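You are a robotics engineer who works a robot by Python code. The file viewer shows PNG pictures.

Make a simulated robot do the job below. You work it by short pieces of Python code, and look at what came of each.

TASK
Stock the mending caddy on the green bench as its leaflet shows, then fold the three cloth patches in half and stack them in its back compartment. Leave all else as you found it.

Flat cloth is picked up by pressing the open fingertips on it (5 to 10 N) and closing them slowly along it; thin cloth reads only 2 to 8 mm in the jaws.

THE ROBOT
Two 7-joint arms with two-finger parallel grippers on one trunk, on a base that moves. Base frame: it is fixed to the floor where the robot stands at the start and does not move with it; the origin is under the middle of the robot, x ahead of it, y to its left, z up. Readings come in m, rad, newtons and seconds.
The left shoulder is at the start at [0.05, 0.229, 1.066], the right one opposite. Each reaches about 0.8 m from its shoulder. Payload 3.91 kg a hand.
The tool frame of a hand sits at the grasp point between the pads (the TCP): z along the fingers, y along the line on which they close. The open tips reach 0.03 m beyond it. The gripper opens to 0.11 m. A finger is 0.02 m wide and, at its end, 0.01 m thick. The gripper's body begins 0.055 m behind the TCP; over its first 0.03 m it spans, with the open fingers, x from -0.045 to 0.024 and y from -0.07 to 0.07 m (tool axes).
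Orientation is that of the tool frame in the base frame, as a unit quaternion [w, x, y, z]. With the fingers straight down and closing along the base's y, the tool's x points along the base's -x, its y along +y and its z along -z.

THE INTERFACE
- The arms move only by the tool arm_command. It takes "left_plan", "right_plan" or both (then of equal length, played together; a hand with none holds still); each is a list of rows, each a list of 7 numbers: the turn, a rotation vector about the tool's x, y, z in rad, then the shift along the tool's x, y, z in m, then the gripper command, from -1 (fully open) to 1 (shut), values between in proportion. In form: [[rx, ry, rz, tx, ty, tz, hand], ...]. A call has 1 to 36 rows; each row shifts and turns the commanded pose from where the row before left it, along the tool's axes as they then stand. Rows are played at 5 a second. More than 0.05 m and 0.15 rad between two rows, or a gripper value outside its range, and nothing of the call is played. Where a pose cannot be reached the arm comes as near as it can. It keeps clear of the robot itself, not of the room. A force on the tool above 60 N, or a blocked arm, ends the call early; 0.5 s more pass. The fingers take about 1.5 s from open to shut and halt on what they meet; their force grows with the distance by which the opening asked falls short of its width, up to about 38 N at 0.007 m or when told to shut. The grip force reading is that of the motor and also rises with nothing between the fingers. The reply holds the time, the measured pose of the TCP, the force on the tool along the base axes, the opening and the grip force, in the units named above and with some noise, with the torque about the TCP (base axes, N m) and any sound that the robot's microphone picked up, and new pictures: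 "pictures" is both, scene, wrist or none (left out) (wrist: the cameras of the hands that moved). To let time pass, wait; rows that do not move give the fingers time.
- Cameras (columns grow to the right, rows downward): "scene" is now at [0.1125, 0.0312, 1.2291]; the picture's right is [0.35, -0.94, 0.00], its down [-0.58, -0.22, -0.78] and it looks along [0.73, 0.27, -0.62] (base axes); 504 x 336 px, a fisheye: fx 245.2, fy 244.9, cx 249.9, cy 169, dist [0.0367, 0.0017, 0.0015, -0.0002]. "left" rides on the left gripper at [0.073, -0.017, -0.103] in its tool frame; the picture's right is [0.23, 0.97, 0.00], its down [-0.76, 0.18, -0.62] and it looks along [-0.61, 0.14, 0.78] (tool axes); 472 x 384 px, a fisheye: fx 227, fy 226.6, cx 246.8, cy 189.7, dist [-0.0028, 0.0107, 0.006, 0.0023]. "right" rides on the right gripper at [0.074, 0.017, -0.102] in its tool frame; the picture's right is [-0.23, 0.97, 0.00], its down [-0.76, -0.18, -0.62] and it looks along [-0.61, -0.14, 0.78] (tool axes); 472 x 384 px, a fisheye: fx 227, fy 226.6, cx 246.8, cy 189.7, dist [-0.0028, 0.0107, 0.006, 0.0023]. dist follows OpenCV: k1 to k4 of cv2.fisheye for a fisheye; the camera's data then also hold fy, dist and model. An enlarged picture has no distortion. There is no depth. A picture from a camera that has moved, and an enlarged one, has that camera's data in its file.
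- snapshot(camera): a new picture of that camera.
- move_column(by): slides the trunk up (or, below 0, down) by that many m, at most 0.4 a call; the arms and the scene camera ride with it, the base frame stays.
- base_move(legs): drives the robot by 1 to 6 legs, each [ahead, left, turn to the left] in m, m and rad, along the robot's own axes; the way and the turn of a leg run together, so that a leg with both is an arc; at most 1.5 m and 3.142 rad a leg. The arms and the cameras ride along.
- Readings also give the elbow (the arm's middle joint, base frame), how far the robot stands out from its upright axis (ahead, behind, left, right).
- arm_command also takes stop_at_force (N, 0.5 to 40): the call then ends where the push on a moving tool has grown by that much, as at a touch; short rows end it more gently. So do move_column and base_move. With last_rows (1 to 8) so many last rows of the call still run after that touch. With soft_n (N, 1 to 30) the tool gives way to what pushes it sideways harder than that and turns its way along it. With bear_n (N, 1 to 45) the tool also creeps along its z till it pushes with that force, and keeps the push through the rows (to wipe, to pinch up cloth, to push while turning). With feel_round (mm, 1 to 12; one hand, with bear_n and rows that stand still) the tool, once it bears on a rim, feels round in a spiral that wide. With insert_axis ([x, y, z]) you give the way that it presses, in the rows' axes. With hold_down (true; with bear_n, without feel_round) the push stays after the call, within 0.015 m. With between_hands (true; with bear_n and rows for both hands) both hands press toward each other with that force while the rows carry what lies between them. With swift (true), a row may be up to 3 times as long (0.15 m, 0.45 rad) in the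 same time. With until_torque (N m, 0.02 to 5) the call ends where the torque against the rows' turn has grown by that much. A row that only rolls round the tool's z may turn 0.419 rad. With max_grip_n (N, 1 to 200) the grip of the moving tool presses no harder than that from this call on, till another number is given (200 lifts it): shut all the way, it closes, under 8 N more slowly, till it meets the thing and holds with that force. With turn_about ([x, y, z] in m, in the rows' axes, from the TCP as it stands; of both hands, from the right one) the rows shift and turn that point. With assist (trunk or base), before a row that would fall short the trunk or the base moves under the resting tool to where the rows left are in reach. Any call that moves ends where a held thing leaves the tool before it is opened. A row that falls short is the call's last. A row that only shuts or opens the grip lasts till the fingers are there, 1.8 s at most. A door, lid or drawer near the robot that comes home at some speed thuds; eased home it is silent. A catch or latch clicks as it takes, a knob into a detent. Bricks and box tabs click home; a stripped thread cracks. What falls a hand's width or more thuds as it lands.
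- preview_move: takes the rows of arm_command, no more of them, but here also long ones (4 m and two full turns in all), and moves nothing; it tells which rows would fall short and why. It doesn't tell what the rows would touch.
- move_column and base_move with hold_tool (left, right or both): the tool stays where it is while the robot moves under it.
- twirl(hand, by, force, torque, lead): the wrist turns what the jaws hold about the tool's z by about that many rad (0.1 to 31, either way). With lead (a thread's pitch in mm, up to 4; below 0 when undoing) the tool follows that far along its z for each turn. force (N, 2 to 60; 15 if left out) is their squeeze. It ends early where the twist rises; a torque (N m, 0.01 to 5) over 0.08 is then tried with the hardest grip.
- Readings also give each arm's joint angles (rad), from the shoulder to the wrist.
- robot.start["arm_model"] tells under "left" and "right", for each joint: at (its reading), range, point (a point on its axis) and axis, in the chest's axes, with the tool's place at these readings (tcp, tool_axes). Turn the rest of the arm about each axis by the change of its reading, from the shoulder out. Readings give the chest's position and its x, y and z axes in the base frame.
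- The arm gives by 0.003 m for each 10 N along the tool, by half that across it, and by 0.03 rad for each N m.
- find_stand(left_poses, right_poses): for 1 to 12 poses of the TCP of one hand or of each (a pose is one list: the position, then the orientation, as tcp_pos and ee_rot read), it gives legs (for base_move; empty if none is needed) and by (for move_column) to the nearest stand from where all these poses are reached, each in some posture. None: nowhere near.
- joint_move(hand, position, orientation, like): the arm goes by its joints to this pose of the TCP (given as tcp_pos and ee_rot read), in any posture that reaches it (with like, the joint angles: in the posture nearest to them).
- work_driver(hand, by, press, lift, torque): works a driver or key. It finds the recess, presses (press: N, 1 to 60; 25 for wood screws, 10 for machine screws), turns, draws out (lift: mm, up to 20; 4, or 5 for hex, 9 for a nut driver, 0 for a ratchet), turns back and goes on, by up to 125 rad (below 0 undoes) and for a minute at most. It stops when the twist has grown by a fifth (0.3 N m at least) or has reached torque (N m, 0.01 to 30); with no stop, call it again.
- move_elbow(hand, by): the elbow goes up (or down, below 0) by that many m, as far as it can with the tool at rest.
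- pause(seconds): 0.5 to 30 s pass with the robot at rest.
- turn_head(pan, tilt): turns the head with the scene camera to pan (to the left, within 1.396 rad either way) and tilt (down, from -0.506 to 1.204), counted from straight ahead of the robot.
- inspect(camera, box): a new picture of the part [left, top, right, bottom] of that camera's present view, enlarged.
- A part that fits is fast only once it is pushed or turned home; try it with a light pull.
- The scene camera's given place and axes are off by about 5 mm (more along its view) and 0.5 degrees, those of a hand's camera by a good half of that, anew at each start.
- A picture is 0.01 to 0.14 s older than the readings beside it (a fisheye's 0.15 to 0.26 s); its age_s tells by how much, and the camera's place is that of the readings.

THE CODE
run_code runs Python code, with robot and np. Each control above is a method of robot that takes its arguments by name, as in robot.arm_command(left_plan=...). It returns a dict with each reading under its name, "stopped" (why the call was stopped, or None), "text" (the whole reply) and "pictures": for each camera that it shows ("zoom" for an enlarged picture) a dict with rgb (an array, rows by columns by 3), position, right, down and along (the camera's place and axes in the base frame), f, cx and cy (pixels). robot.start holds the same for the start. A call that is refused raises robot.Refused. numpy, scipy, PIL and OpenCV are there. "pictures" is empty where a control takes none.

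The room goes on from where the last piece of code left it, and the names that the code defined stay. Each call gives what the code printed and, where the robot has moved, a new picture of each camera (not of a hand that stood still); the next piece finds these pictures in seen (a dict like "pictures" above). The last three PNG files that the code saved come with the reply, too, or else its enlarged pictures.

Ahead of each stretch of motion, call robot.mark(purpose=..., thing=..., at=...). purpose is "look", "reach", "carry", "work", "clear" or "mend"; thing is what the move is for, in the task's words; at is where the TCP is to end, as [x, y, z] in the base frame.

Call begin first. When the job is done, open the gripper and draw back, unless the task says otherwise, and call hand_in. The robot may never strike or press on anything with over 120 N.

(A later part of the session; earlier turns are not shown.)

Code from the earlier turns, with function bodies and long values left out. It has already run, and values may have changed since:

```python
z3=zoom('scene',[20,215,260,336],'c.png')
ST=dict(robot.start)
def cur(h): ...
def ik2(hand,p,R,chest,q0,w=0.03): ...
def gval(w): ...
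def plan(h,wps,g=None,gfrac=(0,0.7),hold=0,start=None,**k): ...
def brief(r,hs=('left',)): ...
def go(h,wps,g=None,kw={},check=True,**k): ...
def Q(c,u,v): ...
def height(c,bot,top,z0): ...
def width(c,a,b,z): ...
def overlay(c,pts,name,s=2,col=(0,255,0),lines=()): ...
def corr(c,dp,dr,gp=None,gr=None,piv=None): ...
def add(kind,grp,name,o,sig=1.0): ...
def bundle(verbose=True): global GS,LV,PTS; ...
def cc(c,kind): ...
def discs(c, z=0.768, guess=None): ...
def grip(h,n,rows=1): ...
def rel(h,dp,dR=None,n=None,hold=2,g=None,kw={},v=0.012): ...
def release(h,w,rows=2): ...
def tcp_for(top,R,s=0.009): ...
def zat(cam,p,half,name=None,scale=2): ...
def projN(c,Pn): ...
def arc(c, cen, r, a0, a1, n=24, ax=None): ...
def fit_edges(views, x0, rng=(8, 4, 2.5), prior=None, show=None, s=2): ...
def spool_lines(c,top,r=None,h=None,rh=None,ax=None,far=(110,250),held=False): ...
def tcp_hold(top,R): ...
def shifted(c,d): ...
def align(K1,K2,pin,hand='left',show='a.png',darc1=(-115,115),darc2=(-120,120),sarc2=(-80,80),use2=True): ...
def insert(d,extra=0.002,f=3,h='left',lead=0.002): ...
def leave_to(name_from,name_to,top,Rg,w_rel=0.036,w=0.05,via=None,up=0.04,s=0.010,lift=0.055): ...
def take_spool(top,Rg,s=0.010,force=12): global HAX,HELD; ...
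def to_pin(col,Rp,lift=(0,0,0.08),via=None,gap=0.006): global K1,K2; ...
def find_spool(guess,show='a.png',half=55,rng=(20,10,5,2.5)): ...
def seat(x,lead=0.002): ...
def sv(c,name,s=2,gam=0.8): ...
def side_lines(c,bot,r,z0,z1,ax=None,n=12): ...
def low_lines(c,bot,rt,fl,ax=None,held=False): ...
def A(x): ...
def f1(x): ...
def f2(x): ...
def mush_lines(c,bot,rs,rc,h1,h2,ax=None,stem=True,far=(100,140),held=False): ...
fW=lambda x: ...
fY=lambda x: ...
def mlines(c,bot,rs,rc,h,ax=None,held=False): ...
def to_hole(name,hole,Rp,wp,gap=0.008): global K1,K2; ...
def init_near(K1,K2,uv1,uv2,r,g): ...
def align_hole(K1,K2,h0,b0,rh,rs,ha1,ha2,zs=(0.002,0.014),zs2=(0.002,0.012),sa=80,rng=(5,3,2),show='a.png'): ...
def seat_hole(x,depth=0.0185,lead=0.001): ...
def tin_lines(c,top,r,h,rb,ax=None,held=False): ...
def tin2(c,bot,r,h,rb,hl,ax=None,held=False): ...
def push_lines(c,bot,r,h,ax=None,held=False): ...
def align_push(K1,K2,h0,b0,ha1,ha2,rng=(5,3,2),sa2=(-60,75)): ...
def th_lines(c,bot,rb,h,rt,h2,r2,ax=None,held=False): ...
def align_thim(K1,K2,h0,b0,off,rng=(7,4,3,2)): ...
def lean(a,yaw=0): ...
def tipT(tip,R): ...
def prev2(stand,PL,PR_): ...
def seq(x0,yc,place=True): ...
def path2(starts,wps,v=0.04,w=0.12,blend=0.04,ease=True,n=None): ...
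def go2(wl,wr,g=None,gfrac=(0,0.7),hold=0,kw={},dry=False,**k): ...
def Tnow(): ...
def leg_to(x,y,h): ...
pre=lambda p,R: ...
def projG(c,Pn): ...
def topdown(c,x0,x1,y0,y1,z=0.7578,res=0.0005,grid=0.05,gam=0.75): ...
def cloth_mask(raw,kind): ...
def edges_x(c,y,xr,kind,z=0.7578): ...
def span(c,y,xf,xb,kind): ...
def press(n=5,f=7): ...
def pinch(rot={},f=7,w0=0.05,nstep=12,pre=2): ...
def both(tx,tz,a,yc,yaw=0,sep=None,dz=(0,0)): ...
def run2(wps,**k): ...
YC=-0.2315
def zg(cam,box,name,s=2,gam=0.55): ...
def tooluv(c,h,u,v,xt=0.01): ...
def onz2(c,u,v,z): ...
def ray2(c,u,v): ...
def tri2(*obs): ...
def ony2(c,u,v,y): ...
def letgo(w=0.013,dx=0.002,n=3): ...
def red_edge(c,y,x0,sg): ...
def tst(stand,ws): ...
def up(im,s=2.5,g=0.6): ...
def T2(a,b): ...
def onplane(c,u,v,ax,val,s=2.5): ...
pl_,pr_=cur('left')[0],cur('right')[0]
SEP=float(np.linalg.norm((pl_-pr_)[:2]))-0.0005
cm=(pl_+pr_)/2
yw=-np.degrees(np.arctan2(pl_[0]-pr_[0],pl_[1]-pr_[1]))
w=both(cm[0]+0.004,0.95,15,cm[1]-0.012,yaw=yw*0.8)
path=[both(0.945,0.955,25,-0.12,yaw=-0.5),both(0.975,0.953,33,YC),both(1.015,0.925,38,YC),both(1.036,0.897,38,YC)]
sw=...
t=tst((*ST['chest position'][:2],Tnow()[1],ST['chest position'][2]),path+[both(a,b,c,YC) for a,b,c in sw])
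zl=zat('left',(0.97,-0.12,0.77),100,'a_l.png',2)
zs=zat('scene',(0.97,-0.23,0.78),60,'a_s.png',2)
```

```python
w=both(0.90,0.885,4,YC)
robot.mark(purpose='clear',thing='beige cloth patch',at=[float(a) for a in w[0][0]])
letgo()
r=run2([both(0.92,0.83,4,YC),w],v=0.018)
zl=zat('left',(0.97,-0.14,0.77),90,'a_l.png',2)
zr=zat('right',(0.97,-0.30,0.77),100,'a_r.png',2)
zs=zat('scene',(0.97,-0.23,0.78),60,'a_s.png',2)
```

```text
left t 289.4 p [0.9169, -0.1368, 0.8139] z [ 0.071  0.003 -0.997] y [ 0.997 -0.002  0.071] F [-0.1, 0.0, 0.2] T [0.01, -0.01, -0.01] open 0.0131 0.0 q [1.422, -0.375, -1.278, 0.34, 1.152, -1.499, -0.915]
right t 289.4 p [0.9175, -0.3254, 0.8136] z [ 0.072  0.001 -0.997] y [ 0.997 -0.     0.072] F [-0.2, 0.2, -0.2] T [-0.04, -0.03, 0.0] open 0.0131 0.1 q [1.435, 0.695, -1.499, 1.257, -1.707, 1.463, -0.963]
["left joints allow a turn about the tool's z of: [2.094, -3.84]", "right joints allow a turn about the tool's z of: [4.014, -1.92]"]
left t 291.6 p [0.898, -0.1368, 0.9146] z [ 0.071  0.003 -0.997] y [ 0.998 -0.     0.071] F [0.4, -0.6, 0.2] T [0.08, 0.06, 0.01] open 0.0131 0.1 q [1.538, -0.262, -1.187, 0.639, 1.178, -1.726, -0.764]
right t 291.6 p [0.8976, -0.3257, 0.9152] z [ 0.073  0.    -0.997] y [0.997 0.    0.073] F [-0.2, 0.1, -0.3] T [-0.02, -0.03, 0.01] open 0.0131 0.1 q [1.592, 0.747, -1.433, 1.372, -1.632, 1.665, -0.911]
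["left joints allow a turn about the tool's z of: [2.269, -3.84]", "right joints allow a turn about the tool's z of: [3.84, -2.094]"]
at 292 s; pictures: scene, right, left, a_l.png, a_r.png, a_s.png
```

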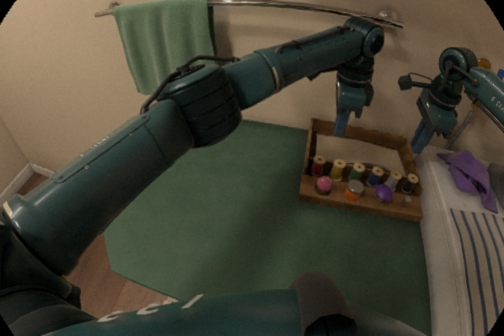

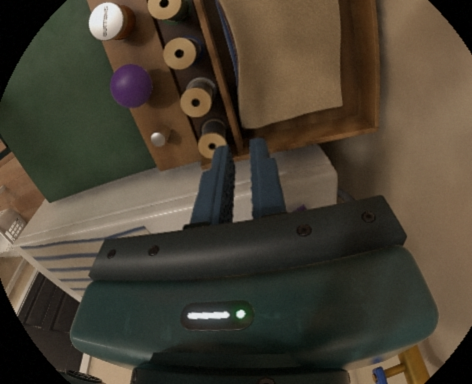

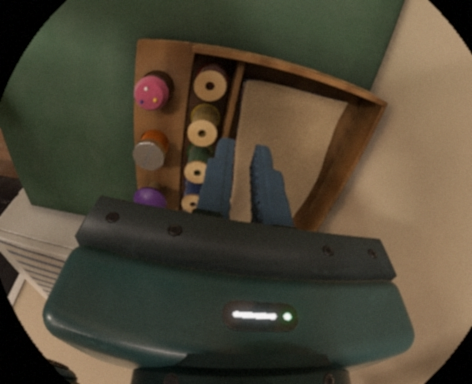

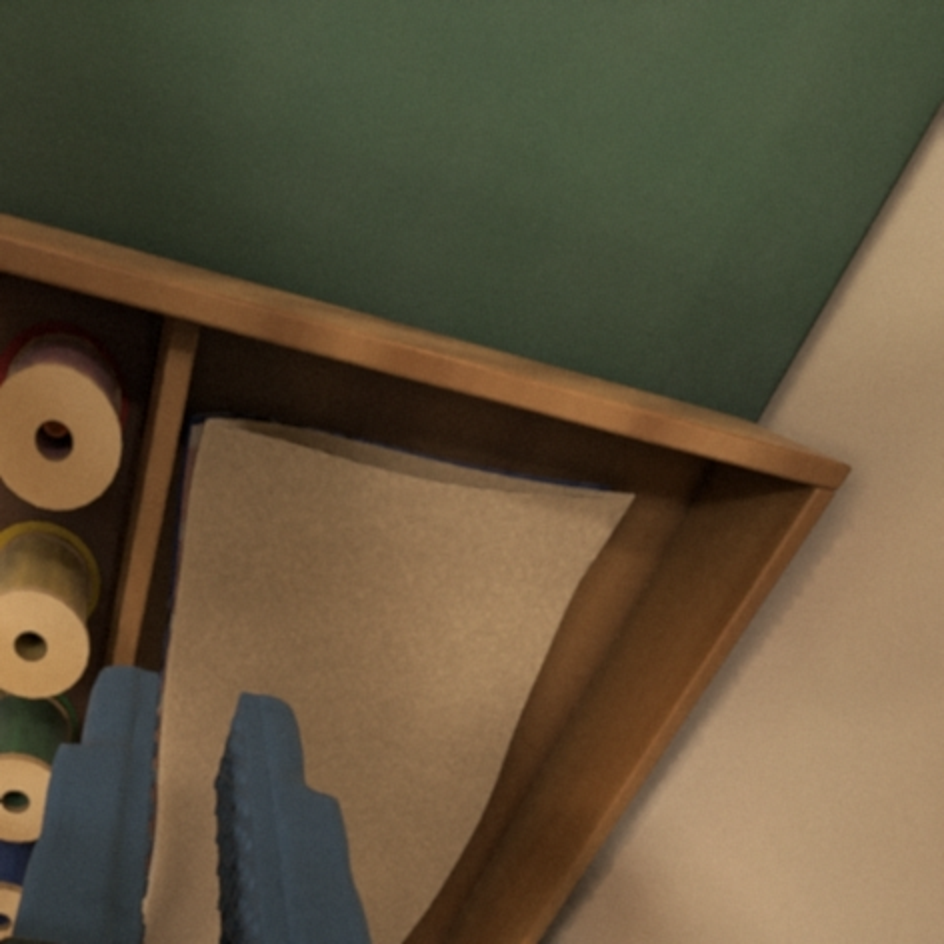

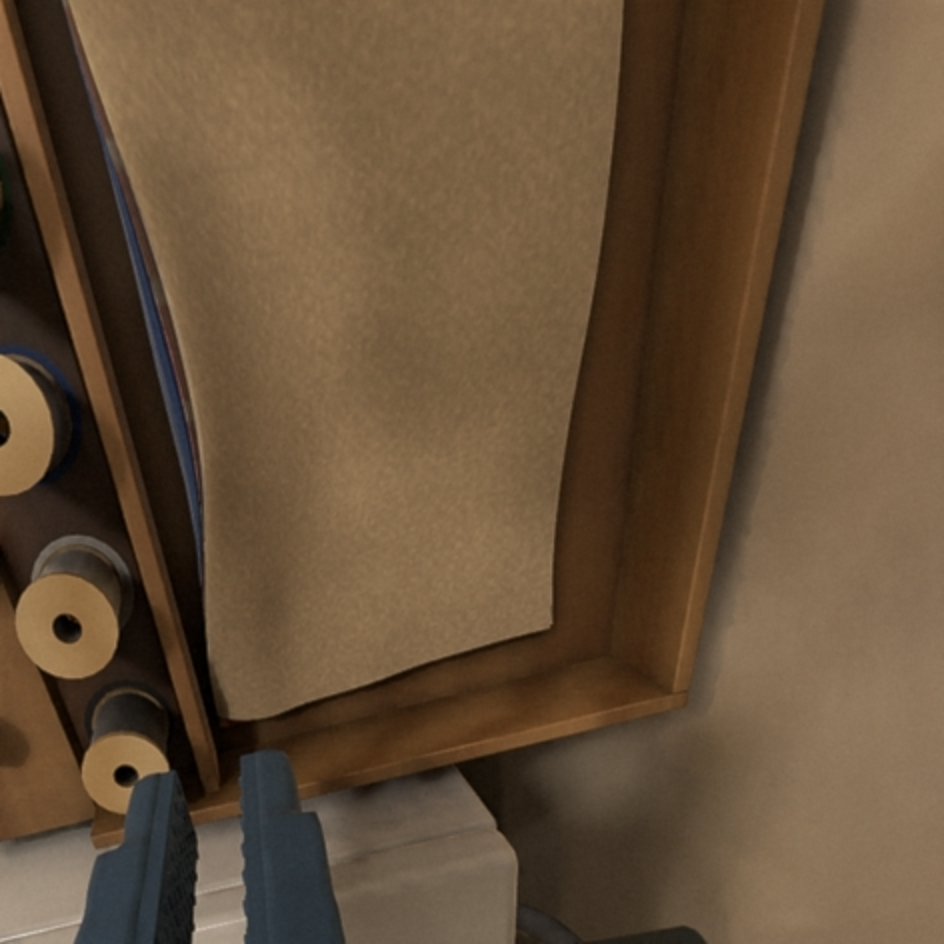

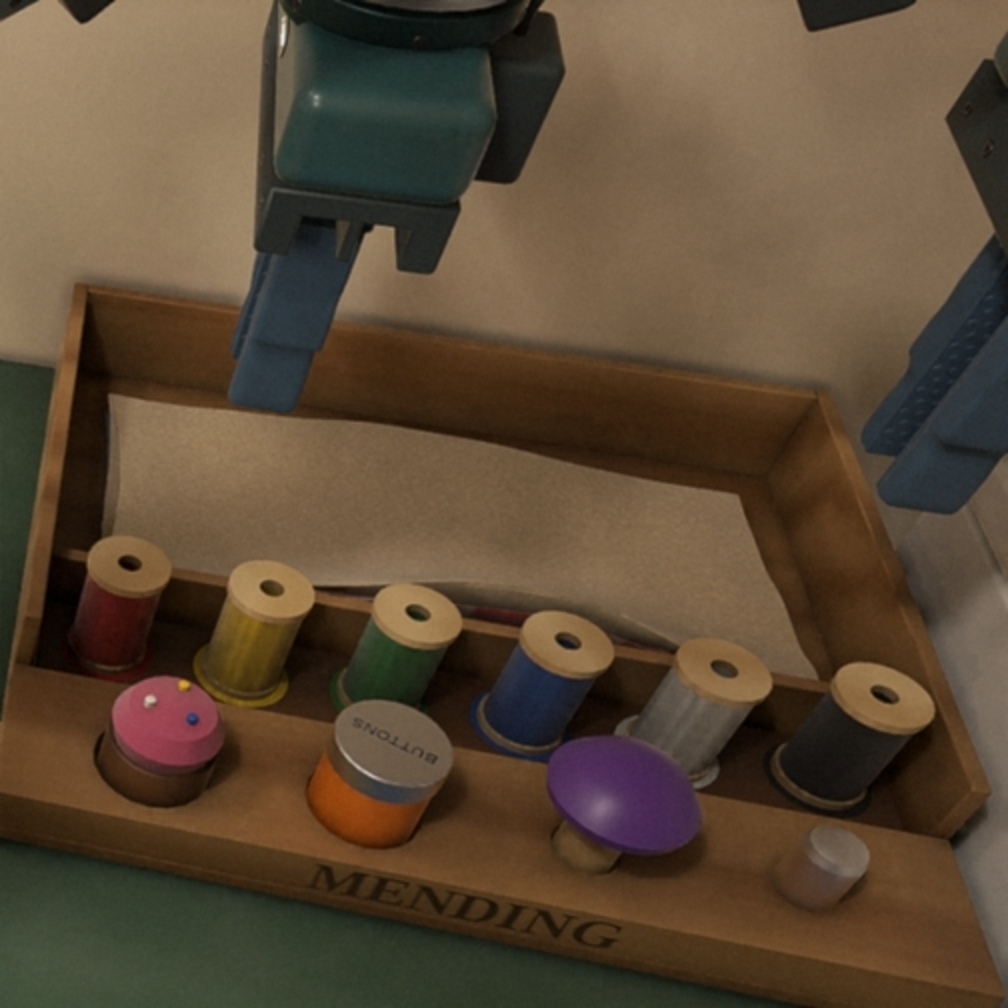

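```python
R0=lean(0)
robot.mark(purpose='clear',thing='mending caddy',at=[0.68,0.10,0.96])
r=go2([(np.array([0.68,0.10,0.96]),R0)],[(np.array([0.68,-0.28,0.96]),R0)],g=-1.0,v=0.03,hold=2)
zs=zat('scene',(0.92,-0.23,0.78),65,'a_s.png',2)
sv(z3,'leaf.png',2,0.7)
```

```text
left t 294.8 p [0.6796, 0.0993, 0.9585] z [ 0.    -0.006 -1.   ] y [ 1.     0.003 -0.   ] F [0.0, -0.1, 0.1] T [0.01, 0.01, 0.0] open 0.1094 0.1 q [1.695, 0.836, -1.363, 2.14, 1.808, -1.772, -0.274]
right t 294.8 p [0.6807, -0.2797, 0.9605] z [ 0.  0. -1.] y [ 1.    -0.001  0.   ] F [0.2, -0.3, -0.1] T [0.03, 0.03, 0.0] open 0.1096 0.1 q [1.688, 1.016, -1.332, 2.213, -1.314, 1.801, -0.291]
["left joints allow a turn about the tool's z of: [2.618, -3.316]", "right joints allow a turn about the tool's z of: [3.316, -2.618]"]
at 295 s; pictures: scene, right, left, a_s.png, leaf.png
```

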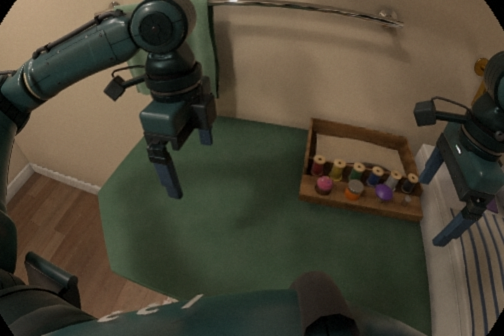

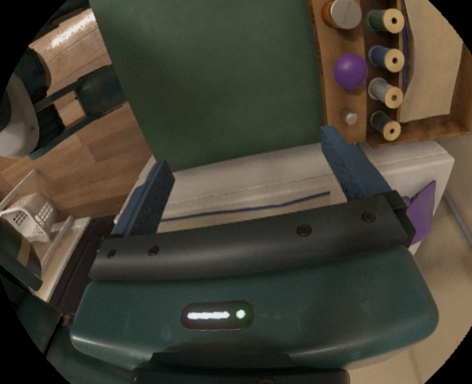

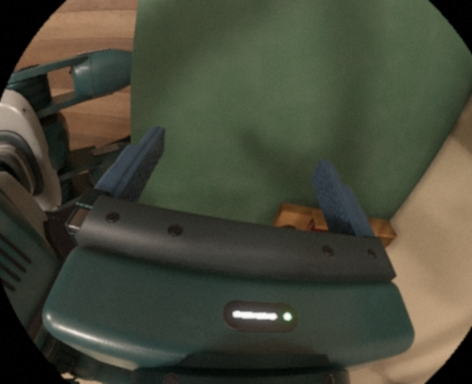

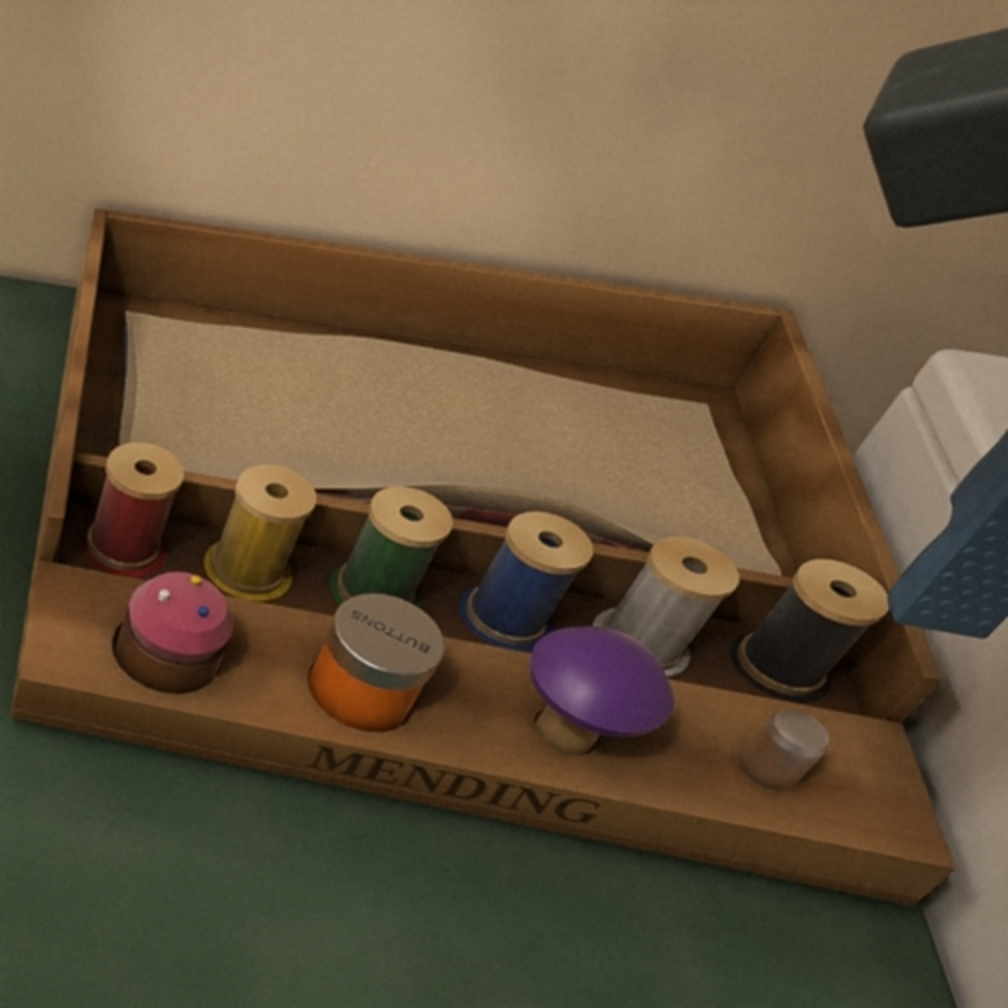

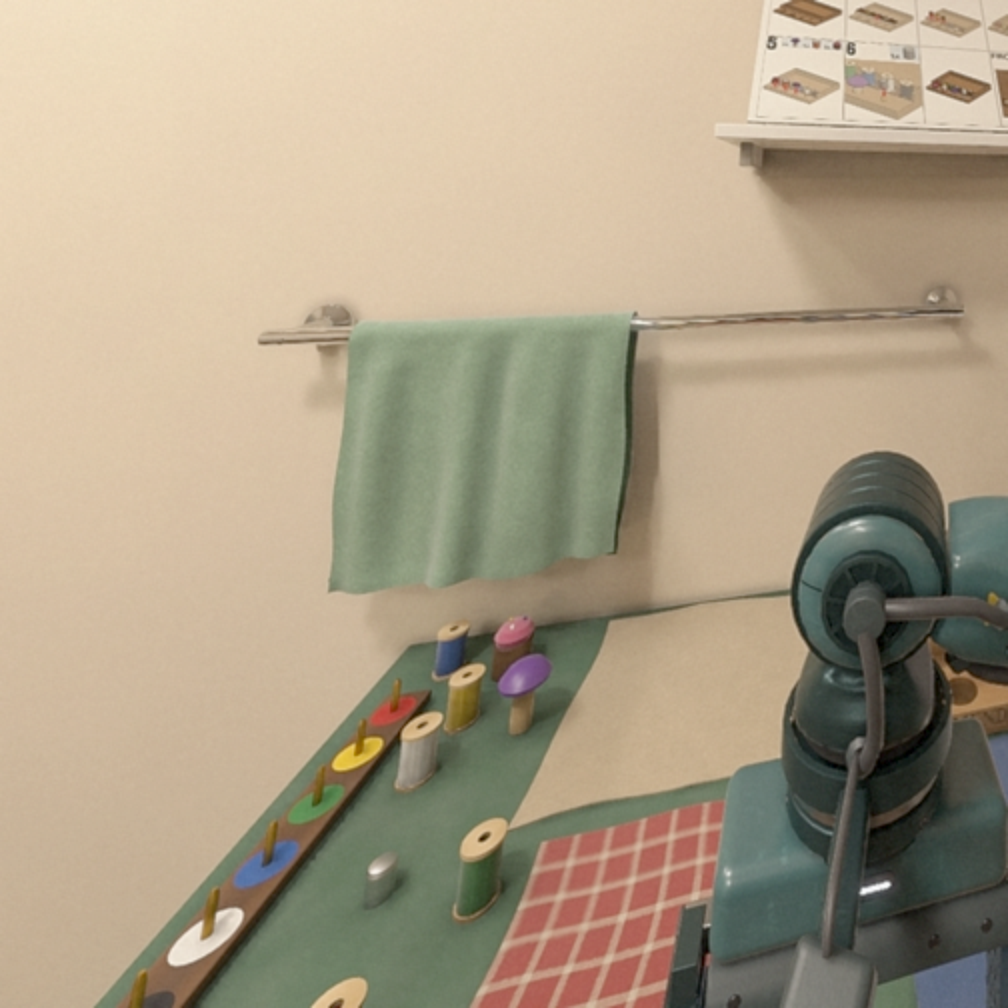

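```python
z_=zg('right',[310,0,472,162],'a_r.png',2,0.7)
z2_=zg('scene',[310,125,420,205],'a_s.png',2,0.65)
```

```text
at 295 s; pictures: a_r.png, a_s.png
```

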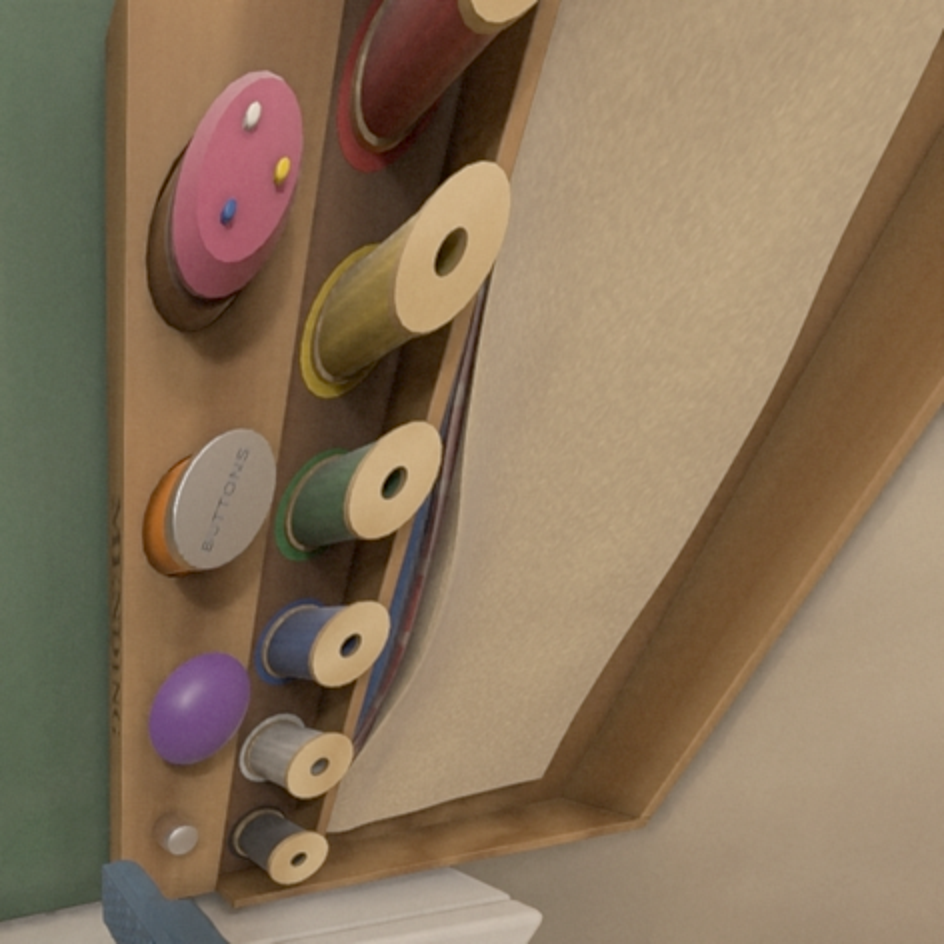

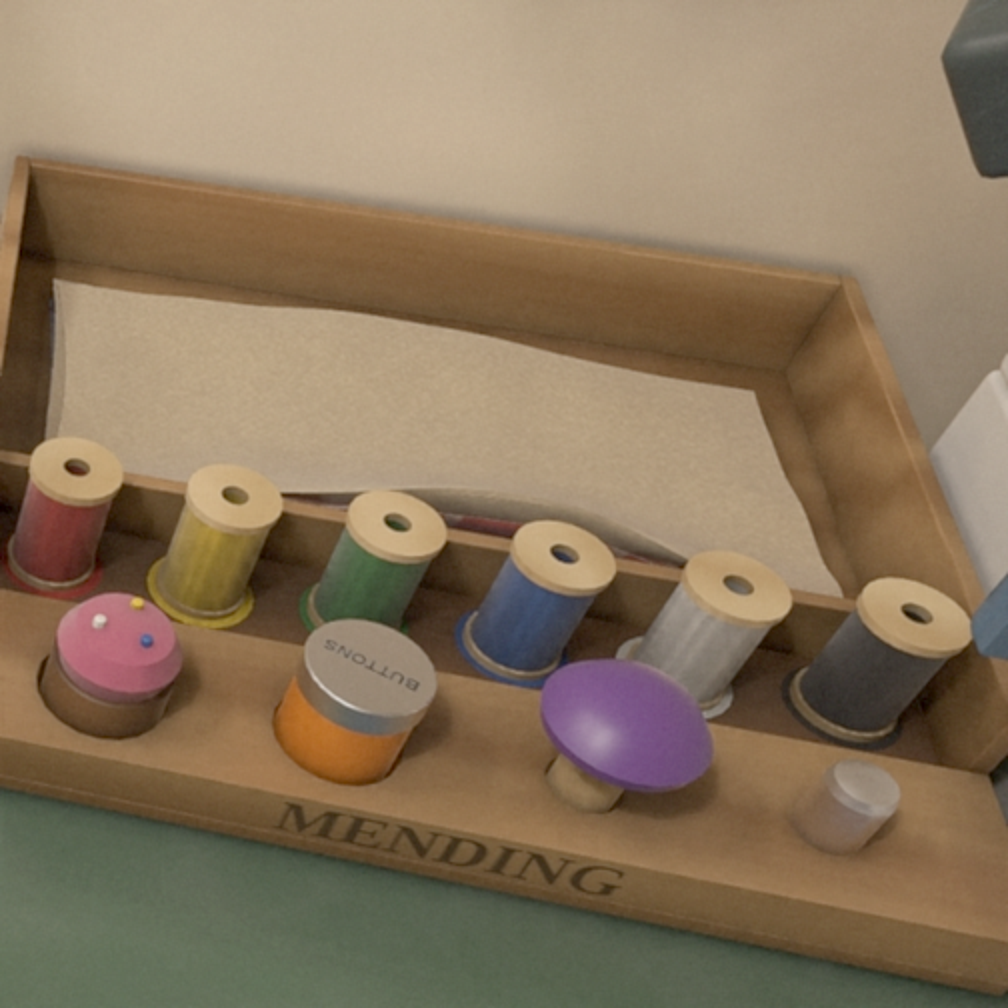

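Request:
hand_in()

```text
Handed in.
```

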